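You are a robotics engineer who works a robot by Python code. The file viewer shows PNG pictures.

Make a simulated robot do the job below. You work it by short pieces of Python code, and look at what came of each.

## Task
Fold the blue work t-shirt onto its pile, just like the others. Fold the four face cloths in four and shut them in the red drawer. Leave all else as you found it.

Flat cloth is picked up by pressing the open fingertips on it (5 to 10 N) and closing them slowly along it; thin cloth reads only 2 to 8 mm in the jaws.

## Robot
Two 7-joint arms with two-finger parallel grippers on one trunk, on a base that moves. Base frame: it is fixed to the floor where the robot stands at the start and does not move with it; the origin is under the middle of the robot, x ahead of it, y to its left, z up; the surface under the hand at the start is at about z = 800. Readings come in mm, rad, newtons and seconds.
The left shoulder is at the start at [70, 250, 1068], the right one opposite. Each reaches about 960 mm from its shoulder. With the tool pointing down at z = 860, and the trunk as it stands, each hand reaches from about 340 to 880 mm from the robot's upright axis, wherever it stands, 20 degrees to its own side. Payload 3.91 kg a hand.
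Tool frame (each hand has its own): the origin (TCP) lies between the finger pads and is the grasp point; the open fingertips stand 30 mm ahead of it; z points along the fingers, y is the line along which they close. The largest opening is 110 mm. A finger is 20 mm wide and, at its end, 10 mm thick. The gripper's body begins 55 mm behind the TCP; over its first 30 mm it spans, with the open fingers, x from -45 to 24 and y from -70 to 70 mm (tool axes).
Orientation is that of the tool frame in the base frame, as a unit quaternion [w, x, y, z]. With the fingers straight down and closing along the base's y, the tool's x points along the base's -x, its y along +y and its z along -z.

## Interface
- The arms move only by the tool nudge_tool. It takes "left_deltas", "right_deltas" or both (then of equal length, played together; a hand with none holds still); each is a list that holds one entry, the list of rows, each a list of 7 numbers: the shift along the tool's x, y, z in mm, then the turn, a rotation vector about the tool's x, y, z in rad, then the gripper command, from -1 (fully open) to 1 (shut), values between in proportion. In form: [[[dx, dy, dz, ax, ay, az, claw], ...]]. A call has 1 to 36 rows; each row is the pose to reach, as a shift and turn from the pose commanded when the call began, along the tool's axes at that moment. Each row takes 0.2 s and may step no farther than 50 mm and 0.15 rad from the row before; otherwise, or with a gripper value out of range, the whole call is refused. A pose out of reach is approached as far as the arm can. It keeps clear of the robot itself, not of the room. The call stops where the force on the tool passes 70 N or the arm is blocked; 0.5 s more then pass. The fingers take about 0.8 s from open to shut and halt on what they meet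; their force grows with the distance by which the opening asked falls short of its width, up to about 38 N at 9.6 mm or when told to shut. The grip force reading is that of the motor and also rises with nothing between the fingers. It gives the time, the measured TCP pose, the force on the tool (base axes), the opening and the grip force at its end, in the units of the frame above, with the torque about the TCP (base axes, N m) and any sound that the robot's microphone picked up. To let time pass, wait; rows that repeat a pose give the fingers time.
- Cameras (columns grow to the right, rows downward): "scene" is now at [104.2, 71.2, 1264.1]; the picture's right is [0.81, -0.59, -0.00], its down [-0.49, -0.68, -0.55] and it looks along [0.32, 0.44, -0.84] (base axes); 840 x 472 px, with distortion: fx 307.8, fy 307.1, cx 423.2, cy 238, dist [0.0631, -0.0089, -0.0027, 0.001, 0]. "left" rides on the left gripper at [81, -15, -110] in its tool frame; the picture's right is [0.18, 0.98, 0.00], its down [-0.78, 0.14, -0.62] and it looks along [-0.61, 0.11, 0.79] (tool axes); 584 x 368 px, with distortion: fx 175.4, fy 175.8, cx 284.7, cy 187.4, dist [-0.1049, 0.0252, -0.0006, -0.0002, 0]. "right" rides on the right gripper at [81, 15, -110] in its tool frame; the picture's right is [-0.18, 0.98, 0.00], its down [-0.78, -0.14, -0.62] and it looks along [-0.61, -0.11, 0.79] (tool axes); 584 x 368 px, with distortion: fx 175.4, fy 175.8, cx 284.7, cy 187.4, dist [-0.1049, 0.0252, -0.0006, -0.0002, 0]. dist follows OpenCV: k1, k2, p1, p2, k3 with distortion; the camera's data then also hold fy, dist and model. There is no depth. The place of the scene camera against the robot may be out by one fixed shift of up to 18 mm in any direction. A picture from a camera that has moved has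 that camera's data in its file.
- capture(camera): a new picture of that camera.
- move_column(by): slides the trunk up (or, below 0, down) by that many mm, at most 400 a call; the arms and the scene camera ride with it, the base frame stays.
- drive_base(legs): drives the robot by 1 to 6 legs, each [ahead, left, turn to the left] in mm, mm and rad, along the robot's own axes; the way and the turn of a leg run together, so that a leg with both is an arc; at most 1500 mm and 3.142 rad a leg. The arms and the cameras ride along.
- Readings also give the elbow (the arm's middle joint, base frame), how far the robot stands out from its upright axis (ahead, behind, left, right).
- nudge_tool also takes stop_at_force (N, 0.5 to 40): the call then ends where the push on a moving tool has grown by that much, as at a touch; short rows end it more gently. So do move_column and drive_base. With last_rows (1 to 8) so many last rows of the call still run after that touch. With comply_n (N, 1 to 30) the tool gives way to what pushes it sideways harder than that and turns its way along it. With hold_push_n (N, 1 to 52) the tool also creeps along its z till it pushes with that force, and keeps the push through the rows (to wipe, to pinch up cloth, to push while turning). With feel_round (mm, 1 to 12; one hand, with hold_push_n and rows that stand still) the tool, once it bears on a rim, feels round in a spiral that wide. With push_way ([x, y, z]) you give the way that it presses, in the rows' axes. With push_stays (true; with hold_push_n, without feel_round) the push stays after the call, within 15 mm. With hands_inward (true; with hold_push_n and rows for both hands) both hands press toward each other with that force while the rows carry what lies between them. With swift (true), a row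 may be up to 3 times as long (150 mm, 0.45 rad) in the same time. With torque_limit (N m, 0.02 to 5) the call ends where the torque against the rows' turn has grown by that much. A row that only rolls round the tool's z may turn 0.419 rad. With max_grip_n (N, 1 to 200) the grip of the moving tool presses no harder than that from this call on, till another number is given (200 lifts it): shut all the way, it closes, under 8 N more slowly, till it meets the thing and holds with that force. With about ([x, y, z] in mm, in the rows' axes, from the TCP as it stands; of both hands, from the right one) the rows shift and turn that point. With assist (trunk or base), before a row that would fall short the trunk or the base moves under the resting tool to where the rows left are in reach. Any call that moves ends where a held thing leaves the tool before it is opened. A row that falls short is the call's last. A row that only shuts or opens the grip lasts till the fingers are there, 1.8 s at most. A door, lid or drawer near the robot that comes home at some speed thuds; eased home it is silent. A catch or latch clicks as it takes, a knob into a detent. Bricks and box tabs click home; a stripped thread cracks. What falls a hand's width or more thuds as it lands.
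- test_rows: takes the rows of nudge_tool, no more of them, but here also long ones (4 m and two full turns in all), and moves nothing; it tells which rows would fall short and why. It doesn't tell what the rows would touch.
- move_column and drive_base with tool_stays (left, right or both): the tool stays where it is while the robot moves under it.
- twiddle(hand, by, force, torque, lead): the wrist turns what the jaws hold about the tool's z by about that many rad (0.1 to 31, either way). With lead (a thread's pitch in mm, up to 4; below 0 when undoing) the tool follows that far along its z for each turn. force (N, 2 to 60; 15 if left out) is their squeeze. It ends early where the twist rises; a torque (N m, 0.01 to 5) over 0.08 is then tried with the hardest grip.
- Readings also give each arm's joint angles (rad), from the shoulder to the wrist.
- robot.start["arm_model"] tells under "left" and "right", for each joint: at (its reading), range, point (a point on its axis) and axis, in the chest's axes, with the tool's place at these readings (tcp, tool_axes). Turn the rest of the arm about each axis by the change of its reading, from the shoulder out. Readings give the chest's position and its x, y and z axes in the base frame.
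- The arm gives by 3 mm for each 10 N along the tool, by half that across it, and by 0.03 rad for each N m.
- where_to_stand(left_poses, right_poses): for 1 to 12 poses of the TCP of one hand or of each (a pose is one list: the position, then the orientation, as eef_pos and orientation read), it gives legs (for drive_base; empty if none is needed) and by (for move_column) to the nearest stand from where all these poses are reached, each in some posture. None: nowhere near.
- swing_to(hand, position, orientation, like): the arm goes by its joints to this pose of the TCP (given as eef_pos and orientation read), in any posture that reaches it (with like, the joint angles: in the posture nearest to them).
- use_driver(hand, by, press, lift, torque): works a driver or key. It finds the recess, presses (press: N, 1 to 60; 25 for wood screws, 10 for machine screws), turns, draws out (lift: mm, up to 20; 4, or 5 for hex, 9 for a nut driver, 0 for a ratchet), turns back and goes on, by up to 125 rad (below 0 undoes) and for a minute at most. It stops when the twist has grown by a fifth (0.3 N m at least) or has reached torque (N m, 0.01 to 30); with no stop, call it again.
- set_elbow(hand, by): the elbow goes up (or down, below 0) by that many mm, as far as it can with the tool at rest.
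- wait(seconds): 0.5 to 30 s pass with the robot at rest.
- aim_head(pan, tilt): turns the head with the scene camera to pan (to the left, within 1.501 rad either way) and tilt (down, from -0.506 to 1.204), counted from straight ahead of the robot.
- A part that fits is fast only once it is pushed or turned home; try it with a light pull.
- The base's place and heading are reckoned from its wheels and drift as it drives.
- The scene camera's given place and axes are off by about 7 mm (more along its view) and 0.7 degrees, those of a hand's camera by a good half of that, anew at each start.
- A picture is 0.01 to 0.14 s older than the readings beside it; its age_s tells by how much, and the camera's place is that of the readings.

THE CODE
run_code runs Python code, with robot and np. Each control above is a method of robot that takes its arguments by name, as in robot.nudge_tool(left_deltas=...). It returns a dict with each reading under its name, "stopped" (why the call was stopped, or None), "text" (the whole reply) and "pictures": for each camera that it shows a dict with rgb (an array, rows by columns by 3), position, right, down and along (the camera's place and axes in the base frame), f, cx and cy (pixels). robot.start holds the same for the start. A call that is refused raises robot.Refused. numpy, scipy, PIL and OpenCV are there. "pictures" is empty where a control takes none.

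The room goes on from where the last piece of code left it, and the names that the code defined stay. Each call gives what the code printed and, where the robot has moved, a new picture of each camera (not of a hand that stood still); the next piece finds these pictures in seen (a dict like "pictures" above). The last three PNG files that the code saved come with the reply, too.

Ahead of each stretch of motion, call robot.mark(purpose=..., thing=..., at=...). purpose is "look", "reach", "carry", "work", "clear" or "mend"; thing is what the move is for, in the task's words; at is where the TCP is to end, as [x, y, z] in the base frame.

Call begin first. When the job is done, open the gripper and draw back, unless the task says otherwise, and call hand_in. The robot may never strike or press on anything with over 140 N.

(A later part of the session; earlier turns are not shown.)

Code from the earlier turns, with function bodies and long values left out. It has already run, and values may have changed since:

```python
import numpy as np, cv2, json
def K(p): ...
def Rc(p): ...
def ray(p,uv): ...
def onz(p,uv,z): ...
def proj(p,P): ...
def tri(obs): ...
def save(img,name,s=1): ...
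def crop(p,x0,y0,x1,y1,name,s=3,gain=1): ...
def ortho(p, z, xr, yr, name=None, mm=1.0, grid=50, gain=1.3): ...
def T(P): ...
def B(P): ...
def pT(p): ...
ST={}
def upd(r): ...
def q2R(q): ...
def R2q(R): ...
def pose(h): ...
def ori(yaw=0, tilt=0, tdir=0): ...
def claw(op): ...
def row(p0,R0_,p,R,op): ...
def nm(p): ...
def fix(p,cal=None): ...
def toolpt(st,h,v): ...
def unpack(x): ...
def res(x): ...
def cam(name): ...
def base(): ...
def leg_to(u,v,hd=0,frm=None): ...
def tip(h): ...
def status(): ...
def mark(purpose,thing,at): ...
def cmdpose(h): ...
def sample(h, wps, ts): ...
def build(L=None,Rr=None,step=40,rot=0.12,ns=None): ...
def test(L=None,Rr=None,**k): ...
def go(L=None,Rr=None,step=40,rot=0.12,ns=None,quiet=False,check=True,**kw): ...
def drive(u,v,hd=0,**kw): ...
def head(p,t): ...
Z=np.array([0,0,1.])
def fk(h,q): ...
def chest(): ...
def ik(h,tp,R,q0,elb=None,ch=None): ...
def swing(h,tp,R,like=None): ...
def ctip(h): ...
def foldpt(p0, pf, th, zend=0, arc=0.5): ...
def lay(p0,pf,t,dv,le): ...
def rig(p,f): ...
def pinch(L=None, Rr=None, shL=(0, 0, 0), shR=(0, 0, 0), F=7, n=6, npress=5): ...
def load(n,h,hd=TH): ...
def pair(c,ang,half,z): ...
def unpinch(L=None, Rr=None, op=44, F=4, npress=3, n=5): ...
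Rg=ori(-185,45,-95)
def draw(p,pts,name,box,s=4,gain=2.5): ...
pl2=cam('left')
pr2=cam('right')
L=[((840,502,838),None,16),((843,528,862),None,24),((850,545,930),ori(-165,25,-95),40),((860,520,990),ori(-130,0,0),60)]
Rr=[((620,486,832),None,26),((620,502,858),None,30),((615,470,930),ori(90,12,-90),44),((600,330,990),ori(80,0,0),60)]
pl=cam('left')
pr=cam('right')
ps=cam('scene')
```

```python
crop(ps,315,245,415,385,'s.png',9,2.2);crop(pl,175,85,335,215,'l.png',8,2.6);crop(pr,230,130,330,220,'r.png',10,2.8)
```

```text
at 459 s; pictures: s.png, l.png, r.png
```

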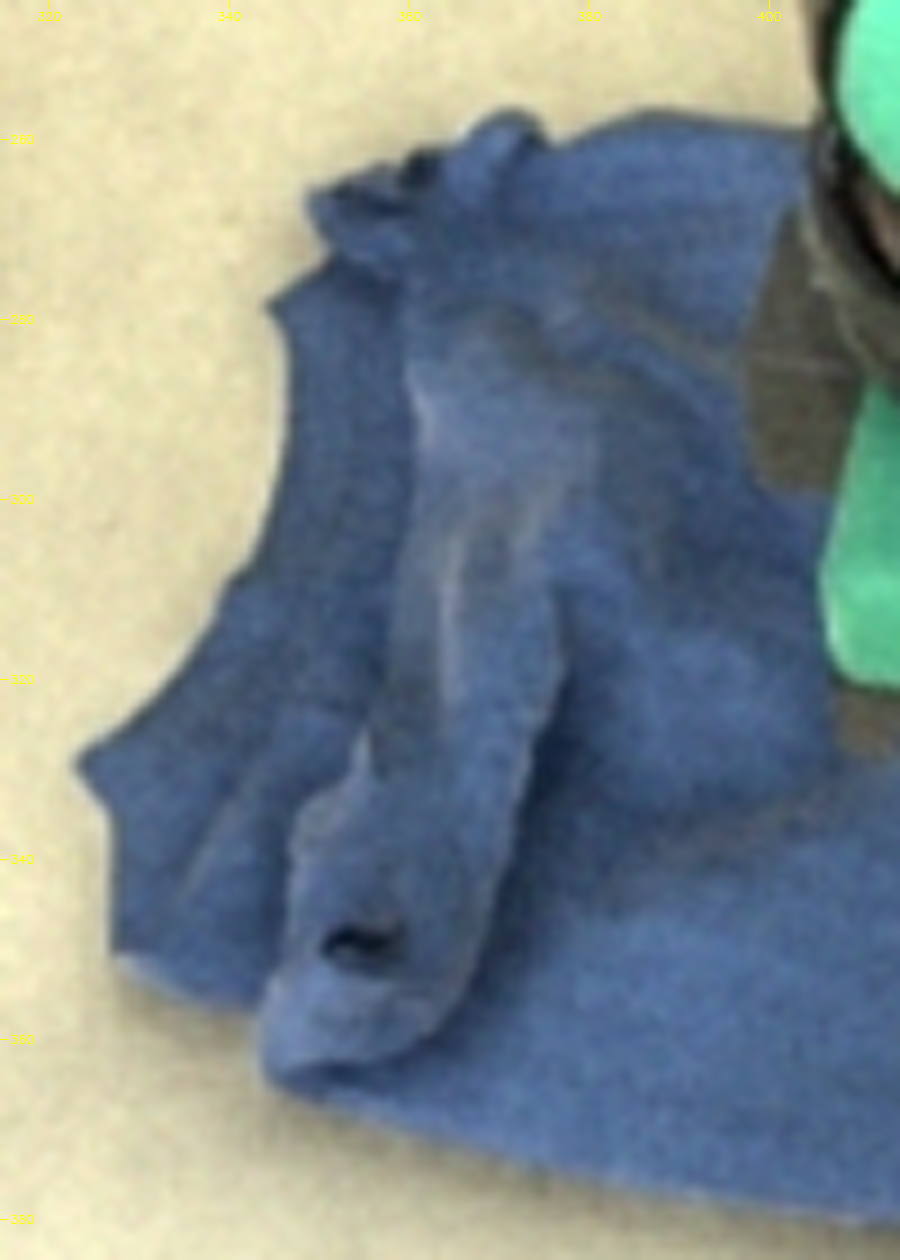

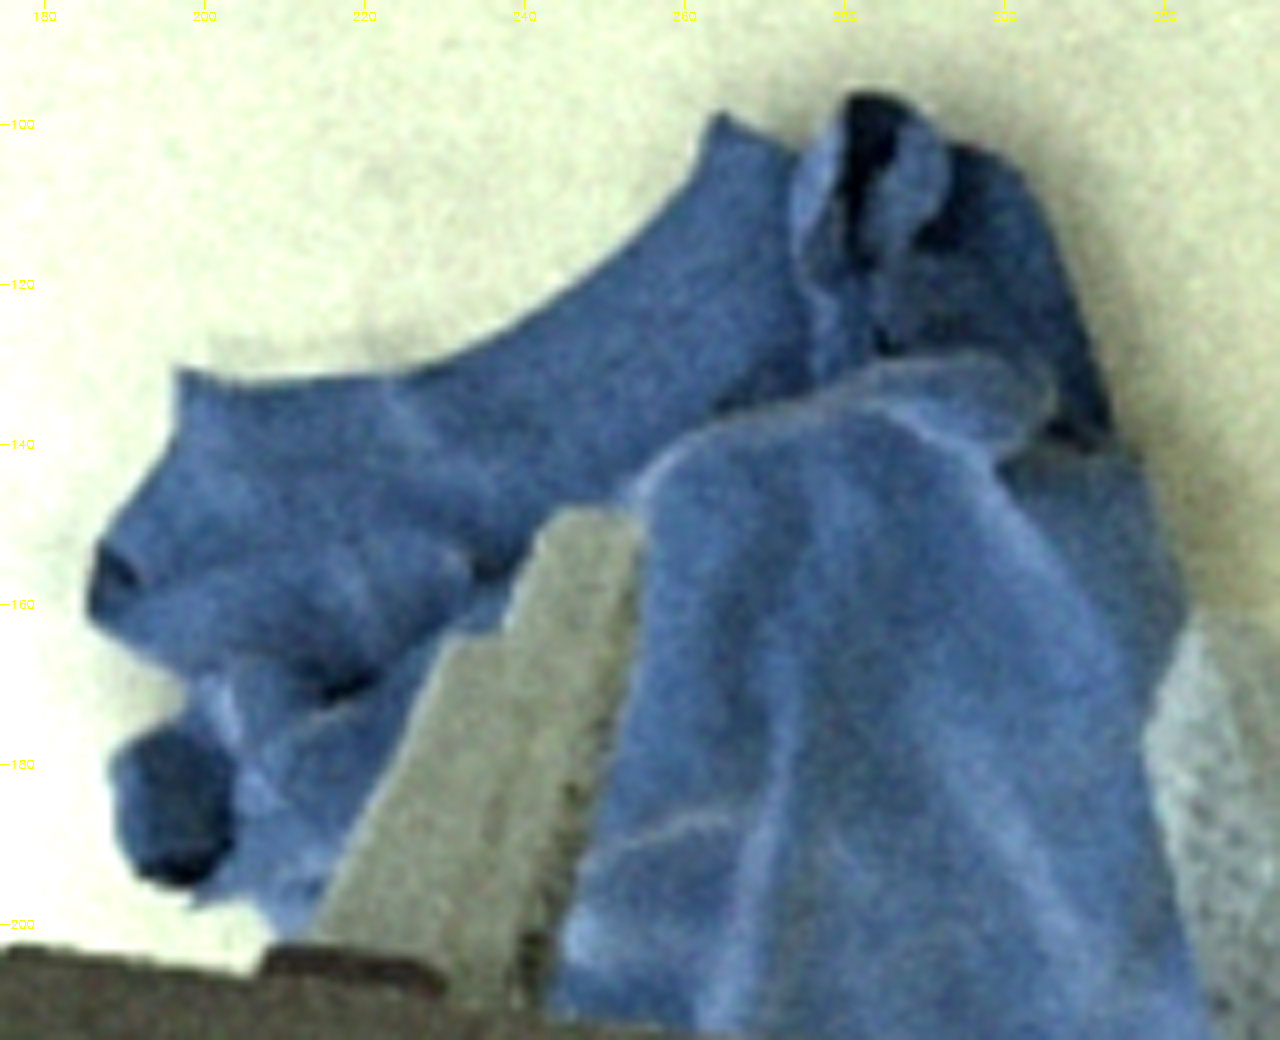

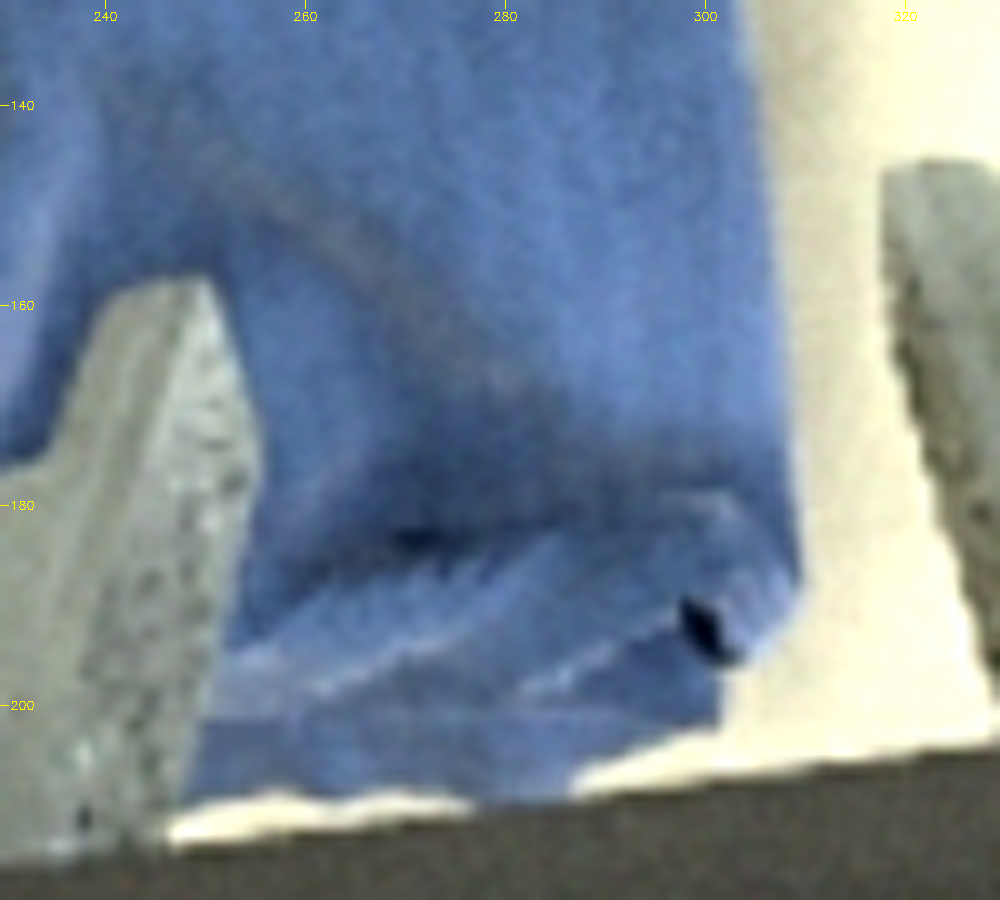

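```python
print('roll tip',tri([(ps,(344,361)),(pr,(309,189))]),tri([(ps,(344,361)),(pl,(194,195))]))
print('hole',tri([(ps,(354,349)),(pr,(300,192))]))
print('pleat fold',tri([(ps,(366,353)),(pr,(301,179))]))
print('edge pt',tri([(ps,(355,327)),(pr,(262,198))]),tri([(ps,(348,335)),(pr,(283,198))]))
print('near shoulder',tri([(ps,(327,350)),(pl,(186,160))]),tri([(ps,(327,350)),(pr,(301,202))]))
print('near neck',tri([(ps,(323,329)),(pl,(197,131))]))
print('far neck',tri([(ps,(344,278)),(pl,(265,99))]))
print('far hem',tri([(ps,(361,290)),(pl,(256,142))]))
```

```text
roll tip (array([608.4, 503.1, 824.6]), [5.2, 5.2]) (array([605.7, 491.1, 850.8]), [8.4, 8.4])
hole (array([623.6, 481.9, 850.2]), [3.0, 3.0])
pleat fold (array([614.6, 455.7, 846.7]), [5.5, 5.5])
edge pt (array([716.9, 506.6, 793.2]), [10.3, 10.3]) (array([670.6, 508.8, 820. ]), [1.4, 1.4])
near shoulder (array([637.9, 547.4, 822. ]), [0.4, 0.4]) (array([639.7, 549.5, 807.6]), [4.6, 4.6])
near neck (array([694.1, 576. , 805.1]), [2.9, 2.9])
far neck (array([839.1, 555.9, 802.6]), [2.9, 2.9])
far hem (array([787.2, 501.9, 821.2]), [4.2, 4.2])
at 459 s; pictures: none, as the robot has not moved
```

```python
mark('mend','blue t-shirt hem',(634,530,895))
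Rg=ori(-186,45,-96)
L=[((740,535,960),ori(-160,25,-96),54),((636,512,876),Rg,48)]
Rr=[((580,250,1000),ori(80),70),((560,200,1000),ori(80),80)]
test(L,Rr,ns=[5,6])
go(L,Rr,ns=[5,6])
pl2=cam('left');ps=cam('scene')
c=np.array([632,474,838.]);y=Rg[:,1]
pts=[c,c+24*y,c-24*y,c-20*Rg[:,2]]
draw(pl2,pts,'l.png',(160,40,420,220),6);draw(ps,pts,'s.png',(300,240,500,400),6,2.0)
```

```text
11 rows: every row is in reach
t 461.2 stopped None base [199.739, 340.392, -0.001] chest z 1243.3
left tip [635.  511.9 876.4] z [-0.08, -0.7, -0.71] yaw 174 F [-0.2  0.6  0.3] open 46.8 grip 0.0 elbow [ 424.9  943.2 1137.1] q [0.97, 1.12, -1.45, 2.03, 1.86, -0.81, -2.68]
right tip [559.7 200.  999.9] z [0.0, 0.0, -1.0] yaw 80 F [ 0.9 -0.4  0.4] open 78.4 grip 0.1 elbow [ 573.2 -171.7 1237.9] q [1.56, 0.77, -1.64, 2.43, 1.5, -1.52, 0.27]
["left joints allow a turn about the tool's z of: [0.349, -6.283]", "right joints allow a turn about the tool's z of: [2.618, -3.142]"]
at 461 s; pictures: scene, right, left, l.png, s.png
```

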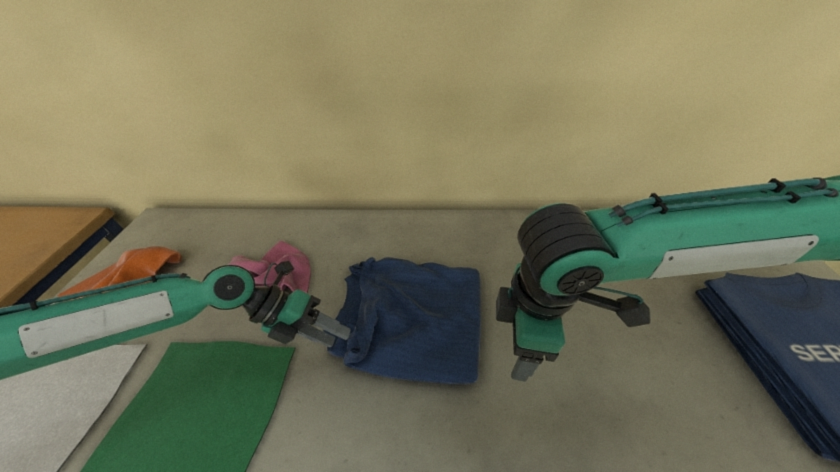

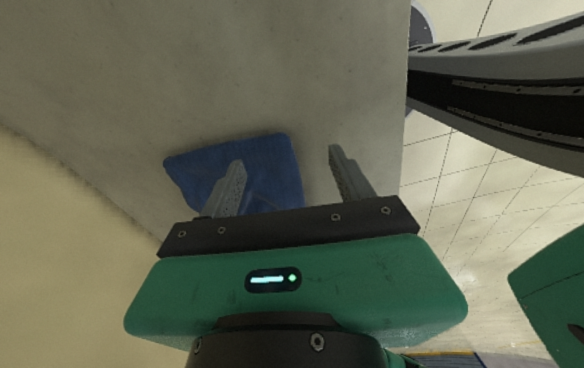

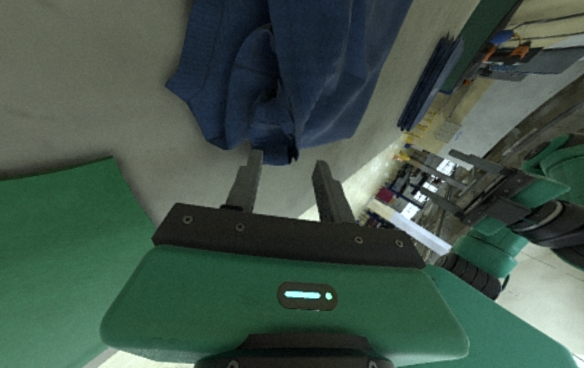

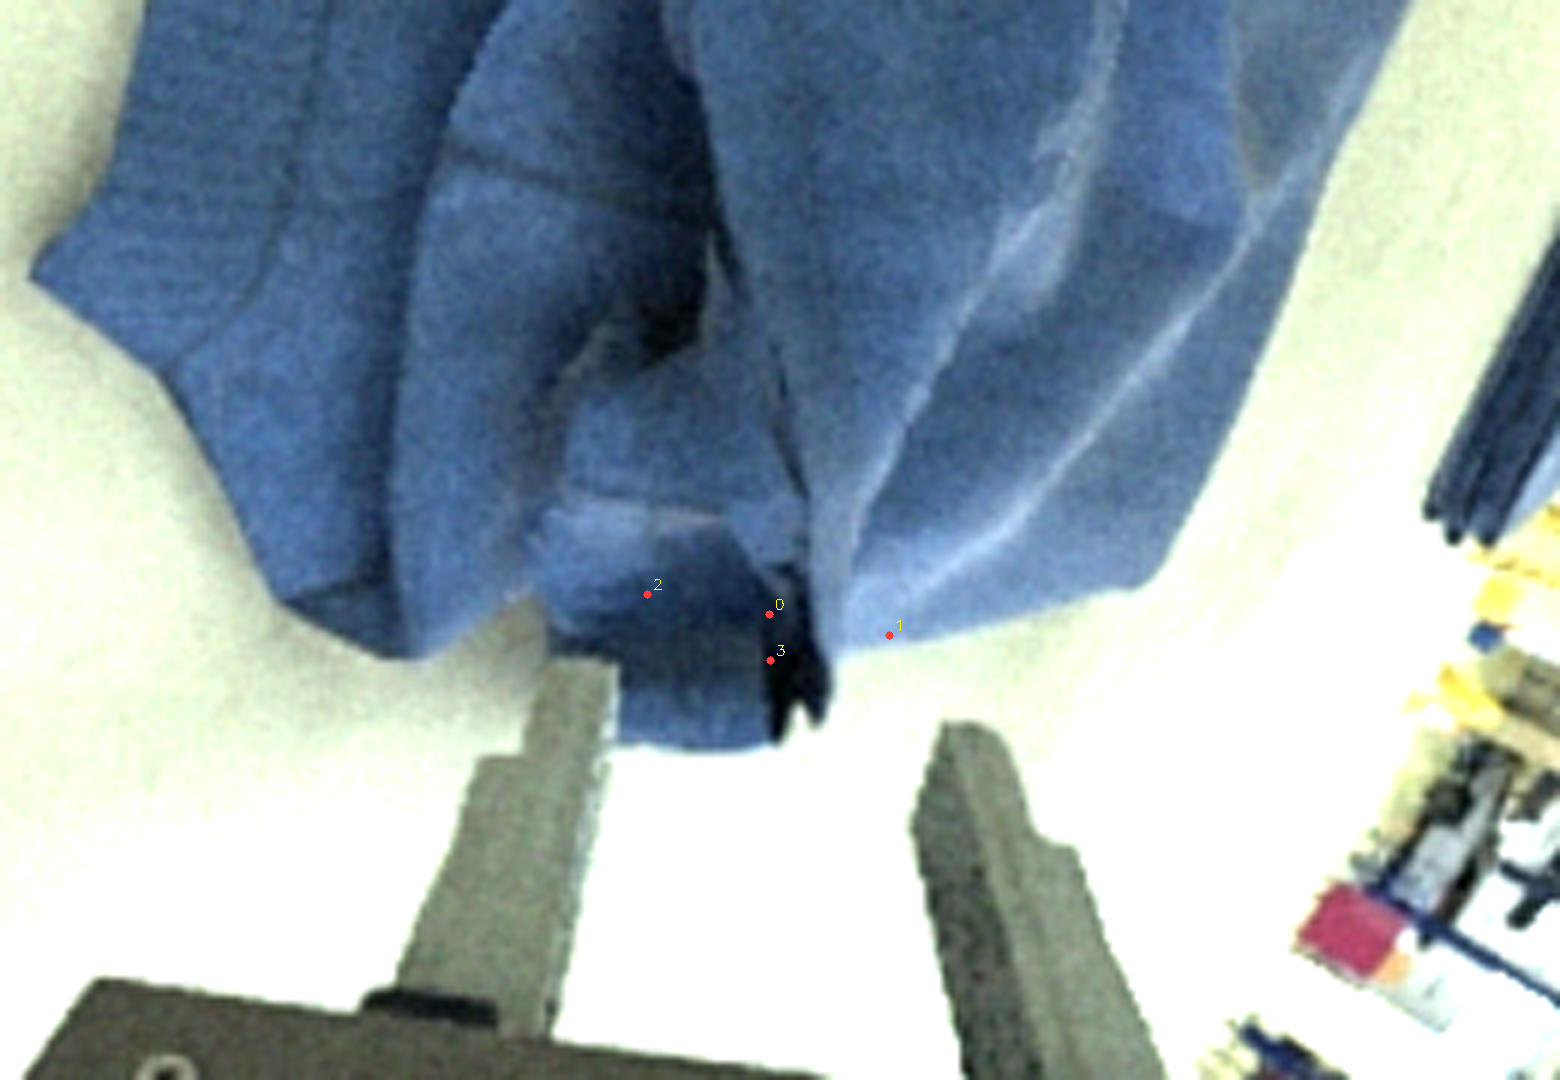

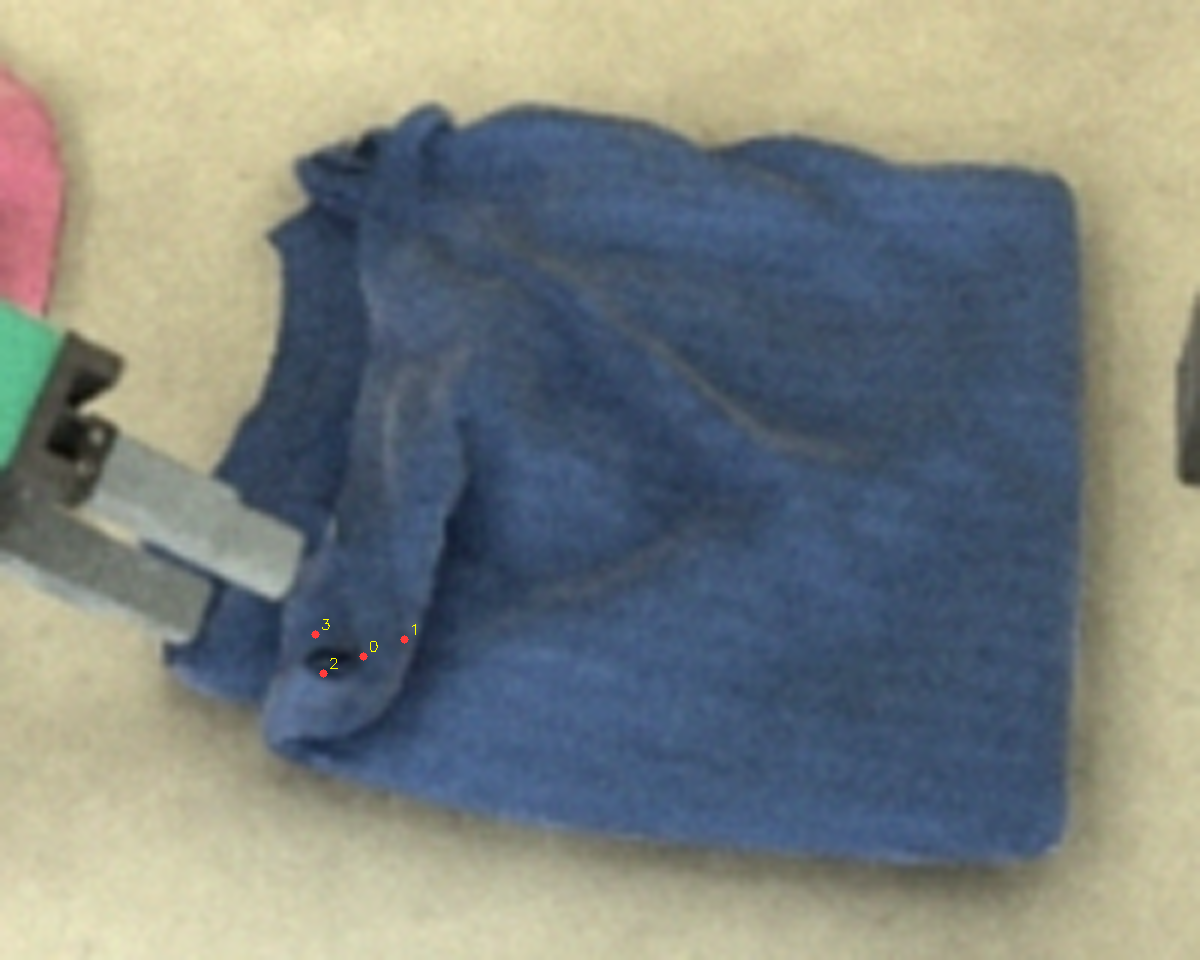

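```python
mark('mend','blue t-shirt hem',(638,497,862))
go([((636,476,841),Rg,48),(None,None,0),(None,None,0)],None,ns=[4,5,2])
if ST['left_opening']>1.6:
    mark('mend','blue t-shirt hem',(646,545,856))
    go([((640,502,848),None,0),((646,524,836),None,0)],None,ns=[4,4])
pl2=cam('left');ps=cam('scene')
crop(pl2,160,40,420,220,'l.png',6,2.6);crop(ps,300,240,500,400,'s.png',6,2.0)
```

```text
t 469.9 stopped None base [199.739, 340.392, -0.001] chest z 1243.2
left tip [635.6 476.2 840.7] z [-0.08, -0.71, -0.7] yaw 174 F [-0.3  0.9  0.4] open 3.4 grip 37.9 elbow [ 449.2  921.  1109. ] q [0.93, 1.02, -1.48, 1.98, 1.77, -0.75, -2.62]
right tip [560.1 200.  999.7] z [0.0, 0.0, -1.0] yaw 80 F [ 0.6 -0.6  0.7] open 78.4 grip 0.0 elbow [ 573.6 -170.7 1238.1] q [1.56, 0.77, -1.64, 2.43, 1.5, -1.52, 0.28]
["left joints allow a turn about the tool's z of: [0.349, -6.283]"]
t 472.1 stopped None base [199.739, 340.392, -0.001] chest z 1243.0
left tip [646.2 524.1 836.2] z [-0.08, -0.71, -0.7] yaw 174 F [-0.3  0.6  0.3] open 3.4 grip 38.1 elbow [ 428.2  936.1 1122. ] q [0.92, 1.09, -1.46, 1.92, 1.9, -0.8, -2.8]
right tip [560.1 200.1 999.7] z [0.0, 0.0, -1.0] yaw 80 F [ 0.7 -0.7  0.7] open 78.4 grip 0.1 elbow [ 573.6 -170.7 1238.1] q [1.56, 0.77, -1.64, 2.43, 1.5, -1.52, 0.28]
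["left joints allow a turn about the tool's z of: [0.175, -6.283]"]
at 473 s; pictures: scene, left, l.png, s.png
```

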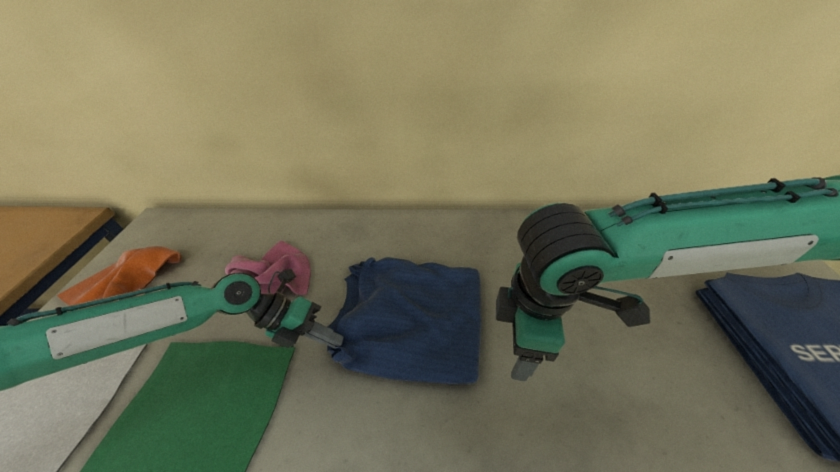

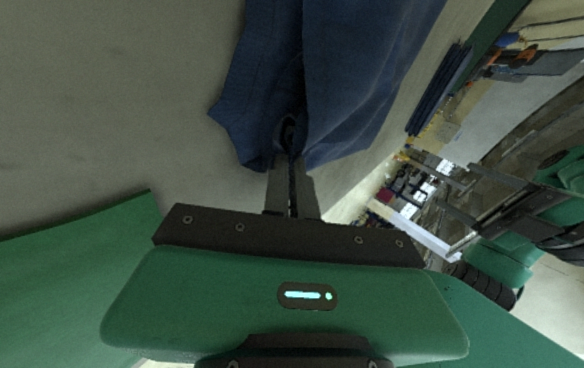

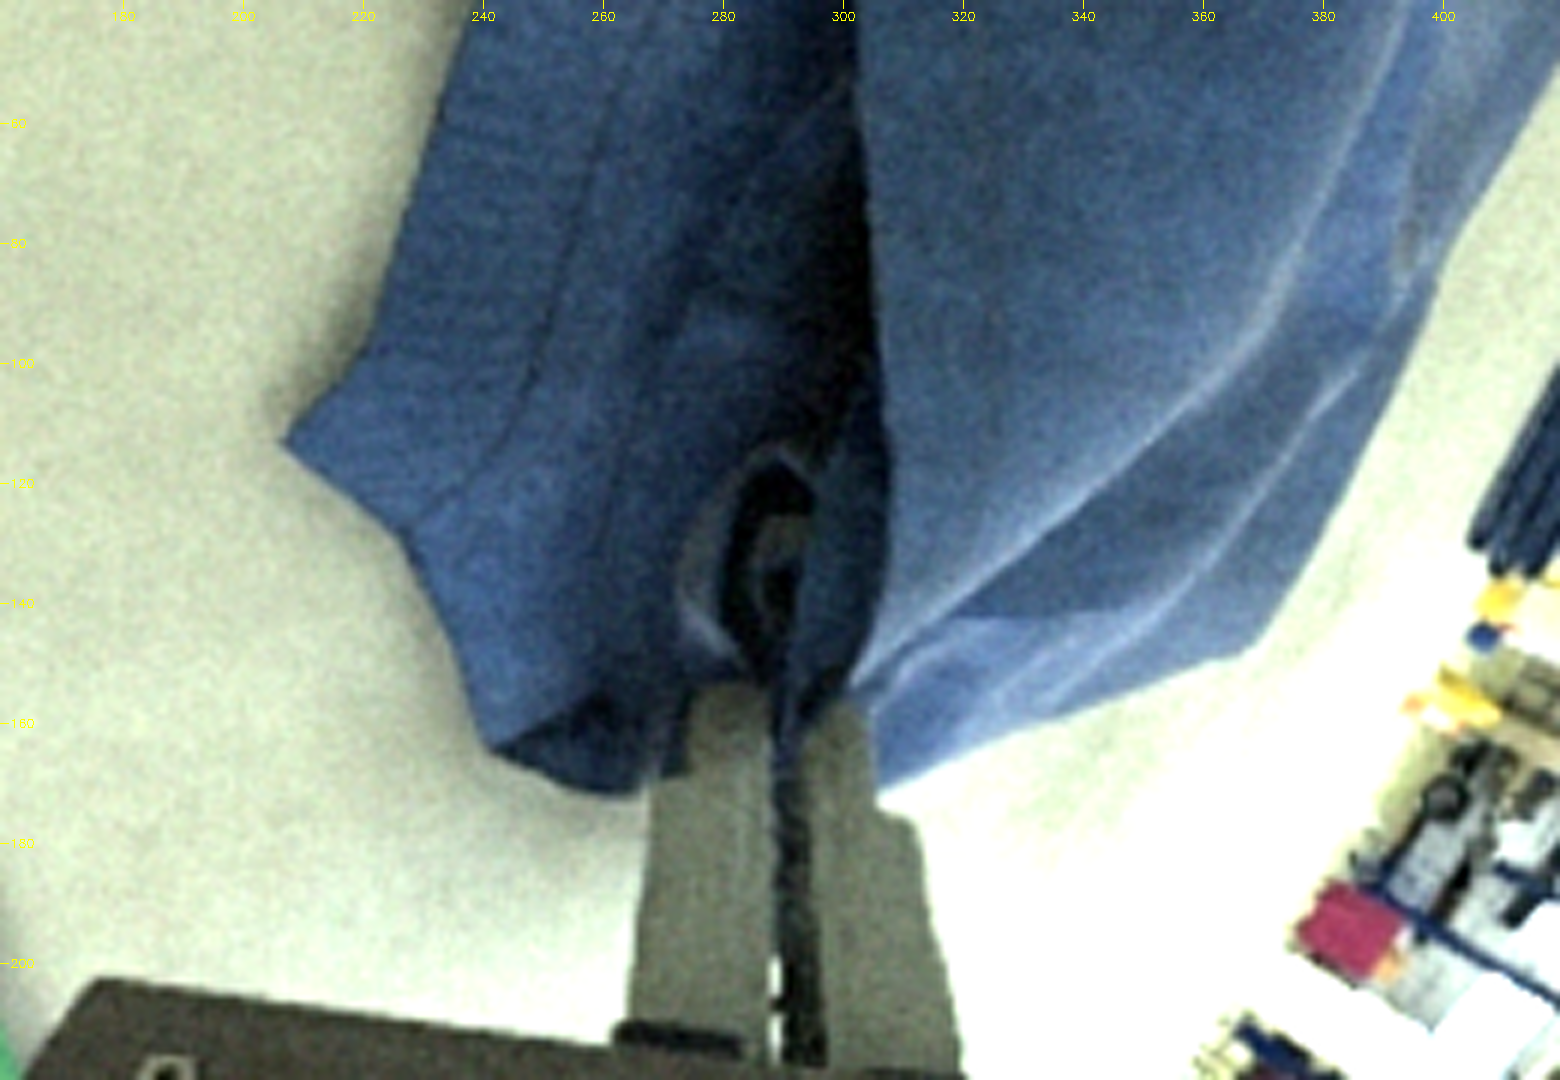

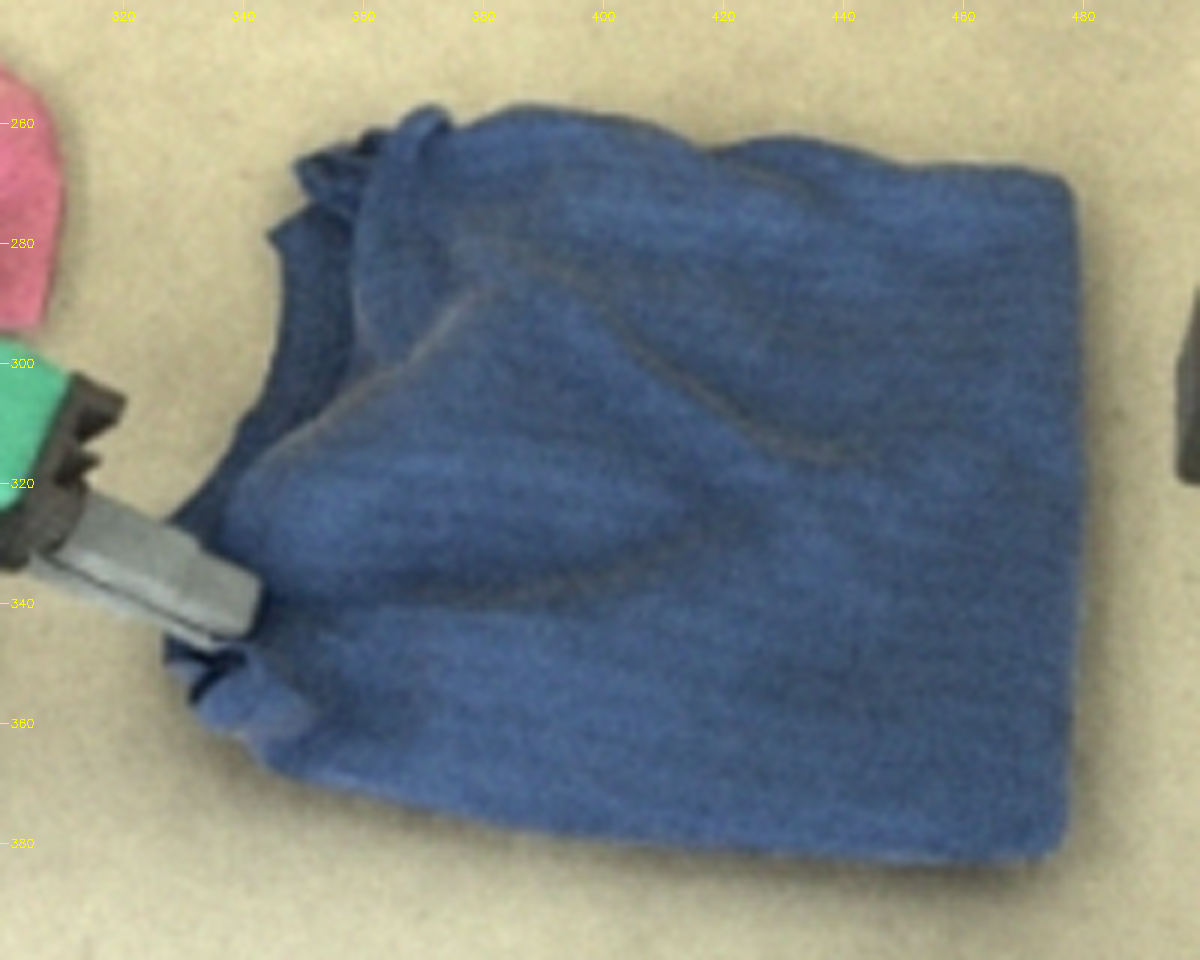

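```python
mark('clear','blue t-shirt',(760,520,990))
go([((650,533,831),None,0),((650,535,831),None,14),((654,562,856),None,20),((720,560,920),ori(-186,25,-96),50),((860,470,960),ori(-189),90)],
   [(None,),(None,),(None,),((640,290,990),ori(45),90),((700,390,975),ori(5),100)],ns=[2,3,3,4,6],quiet=True)
mark('reach','blue t-shirt',(836,399,880))
drive(100,300,0)
def pair2(c,ang,half,z,op=None):
    d=np.array([np.cos(np.radians(ang)),np.sin(np.radians(ang)),0]);c=np.array([c[0],c[1],z])
    return (c+half*d,ori(ang-180),op),(c-half*d,ori(ang),op)
ps=cam('scene');ortho(ps,818,(450,1000),(100,650),'s.png',0.5,50,2.0)
a,b=pair2((742.8,414.6),-9.3,92,850,100);test([a],[b])
```

```text
t 479.9 stopped None base [99.073, 302.984, 0.006] chest z 1242.8
left tip [760.4 428.9 959.5] z [0.0, 0.01, -1.0] yaw 171 F [-0.4  0.6  0.1] open 89.6 grip 0.0 elbow [ 528.2  719.5 1208. ] q [1.47, 0.48, -1.58, 1.45, 1.48, -1.51, -2.33]
right tip [599.4 349.4 974. ] z [-0.0, -0.0, -1.0] yaw 5 F [ 0.7 -0.6  0.6] open 100.2 grip 0.0 elbow [ 563.7  -18.8 1218. ] q [1.51, 0.23, -1.62, 1.76, 1.5, -1.52, 1.46]
4 rows: every row is in reach
at 480 s; pictures: scene, right, left, s.png
```

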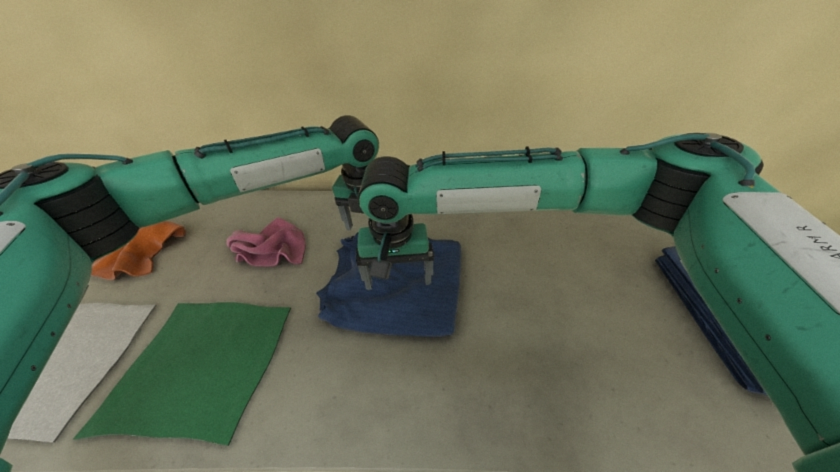

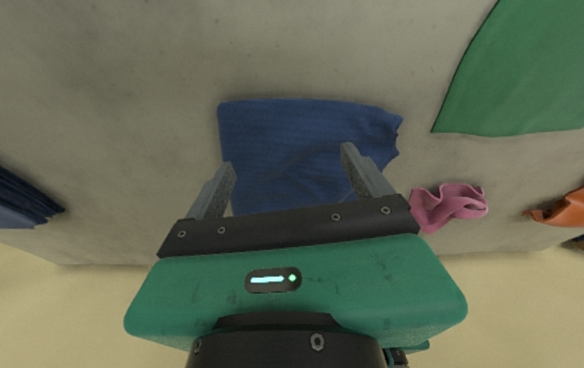

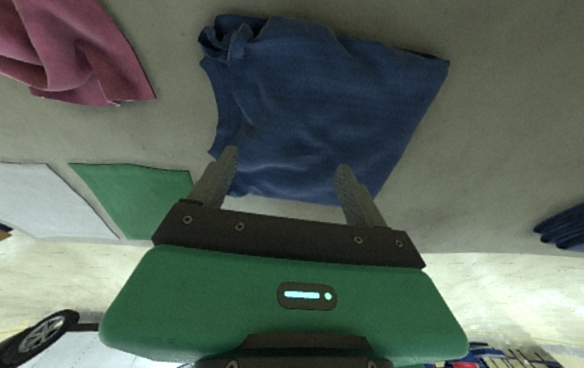

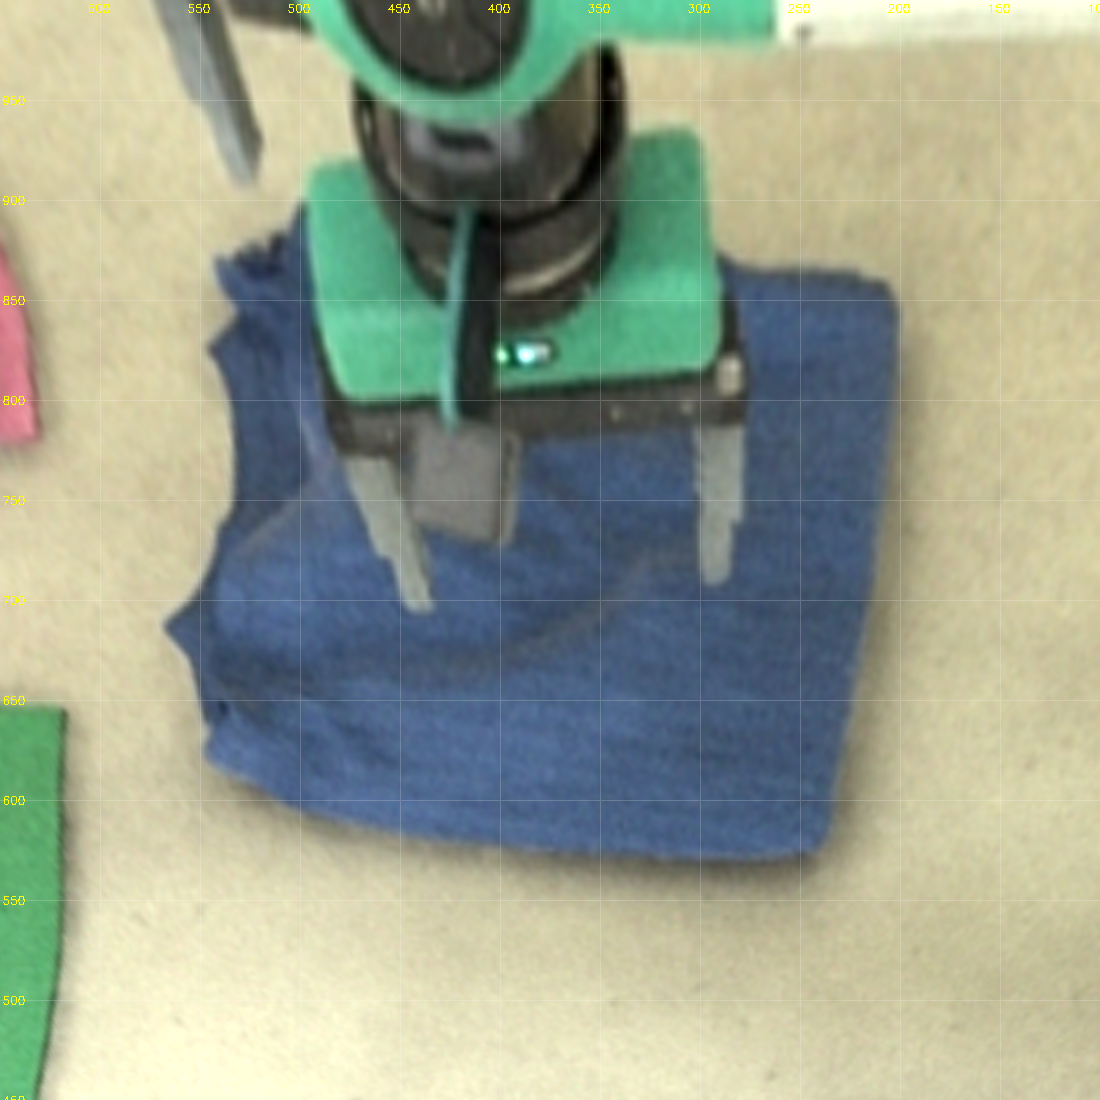

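```python
pl=cam('left');ortho(pl,815,(450,1000),(100,650),'l.png',0.5,50,2.2)
a,b=pair2((740,412),-8.5,92,838,100);a2,b2=pair2((740,412),-8.5,92,826,100)
mark('reach','blue t-shirt',a2[0]+30*Z)
go([a,a2],[b,b2],ns=[6,2],quiet=True)
t1,t2=ctip('left'),ctip('right')
go([(t1-3*Z,),(None,)],[(t2-3*Z,),(None,)],ns=[1,5],hold_push_n=4)
```

```text
t 484.7 stopped None base [99.204, 303.037, 0.006] chest z 1242.8
left tip [830.2 399.2 818.9] z [-0.0, 0.0, -1.0] yaw 172 F [-0.3  0.3  1.5] open 99.7 grip 0.1 elbow [ 547.   622.4 1135.9] q [1.3, 0.23, -1.62, 0.94, 1.41, -1.33, -2.55]
right tip [648.4 425.8 821.9] z [-0.0, 0.0, -1.0] yaw -8 F [ 0.6 -0.8  1.2] open 100.2 grip 0.1 elbow [ 553.7   75.3 1130. ] q [1.29, -0.01, -1.73, 1.31, 1.33, -1.35, 1.52]
["left joints allow a turn about the tool's z of: [0.349, -5.585]", "right joints allow a turn about the tool's z of: [1.571, -4.538]"]
at 485 s; pictures: scene, right, left, l.png
```

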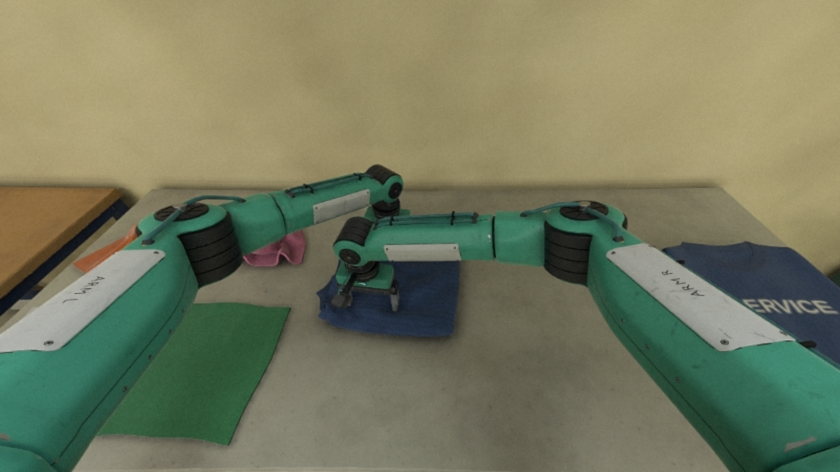

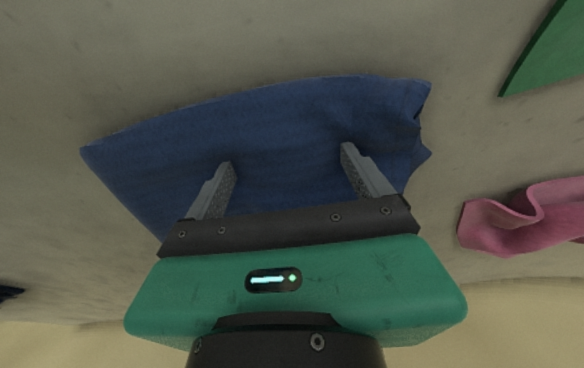

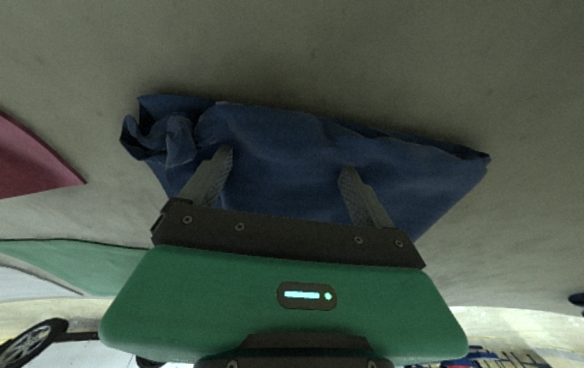

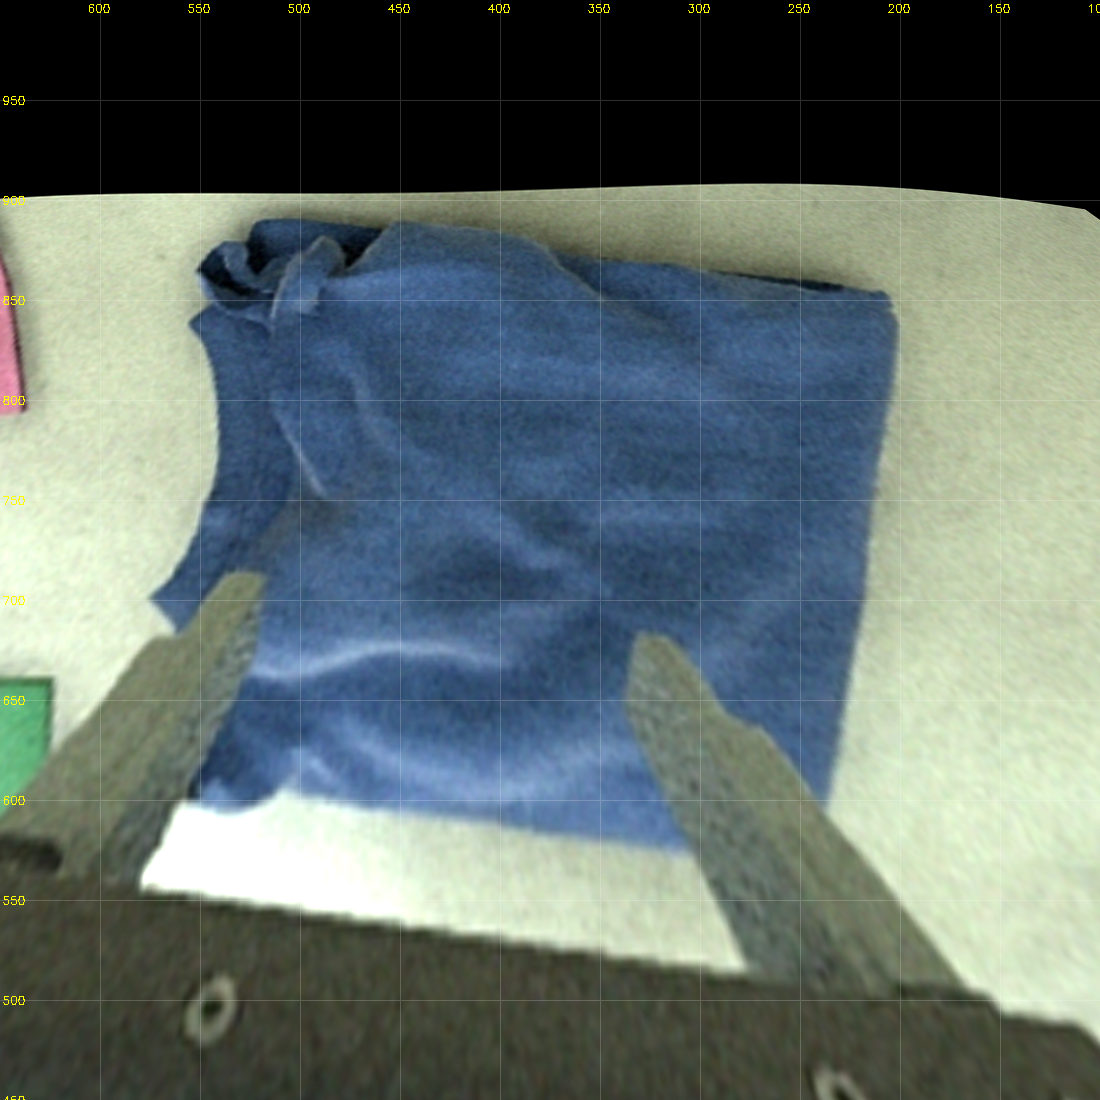

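```python
zl,zr=ctip('left')[2],ctip('right')[2]
piv=np.array([740,412.])-194*np.array([np.cos(np.radians(81.5)),np.sin(np.radians(81.5))])
L=[(ctip('left'),)];Rr=[(ctip('right'),)]
ths=np.linspace(81.5,180,7)
for i in range(1,7):
    th=np.radians((ths[i]+ths[i-1])/2);piv=piv+[4,8,12,18,22,26][i-1]*np.array([np.cos(th),np.sin(th)])
    c=piv+194*np.array([np.cos(np.radians(ths[i])),np.sin(np.radians(ths[i]))])
    a,b=pair2(c,ths[i]-90,92,0,100);a[0][2]=zl;b[0][2]=zr;L.append(a);Rr.append(b);print(c.round(),a[0].round(),b[0].round())
ns=[6,5,5,5,5,5,5]
if test(L,Rr,ns=ns):
    mark('carry','blue t-shirt',L[-1][0]+30*Z)
    go(L,Rr,ns=ns,hold_push_n=4)
    pl=cam('left');pr=cam('right');ps=cam('scene')
    ortho(pl,812,(250,750),(0,520),'l.png',0.5,50,2.2);ortho(pr,812,(250,750),(0,520),'r.png',0.5,50,2.2);ortho(ps,815,(250,750),(0,520),'s.png',0.5,50,2.0)
```

```text
[685. 416.] [776. 429. 819.] [594. 404. 822.]
[629. 409.] [713. 446. 819.] [545. 371. 822.]
[576. 389.] [646. 449. 819.] [506. 329. 822.]
[526. 359.] [576. 436. 819.] [476. 282. 822.]
[483. 318.] [509. 406. 819.] [457. 229. 822.]
[449. 267.] [449. 359. 819.] [449. 175. 822.]
36 rows: every row is in reach
t 492.4 stopped None base [99.204, 303.037, 0.006] chest z 1242.8
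left tip [449.8 359.1 813.4] z [0.0, -0.0, -1.0] yaw -90 F [0.5 1.7 3.9] open 99.7 grip 0.1 elbow [ 451.2  730.1 1026. ] q [0.92, 0.51, -1.56, 2.17, 0.92, -1.62, 0.06]
right tip [448.2 175.1 813.4] z [0.0, 0.0, -1.0] yaw 90 F [0.4 0.5 4.4] open 100.2 grip 0.1 elbow [ 509.1 -156.6 1187.9] q [1.44, 0.59, -2.13, 2.26, 1.04, -1.17, 0.24]
["left joints allow a turn about the tool's z of: [3.665, -3.316]", "right joints allow a turn about the tool's z of: [3.491, -3.491]"]
at 493 s; pictures: scene, right, left, l.png, r.png, s.png
```

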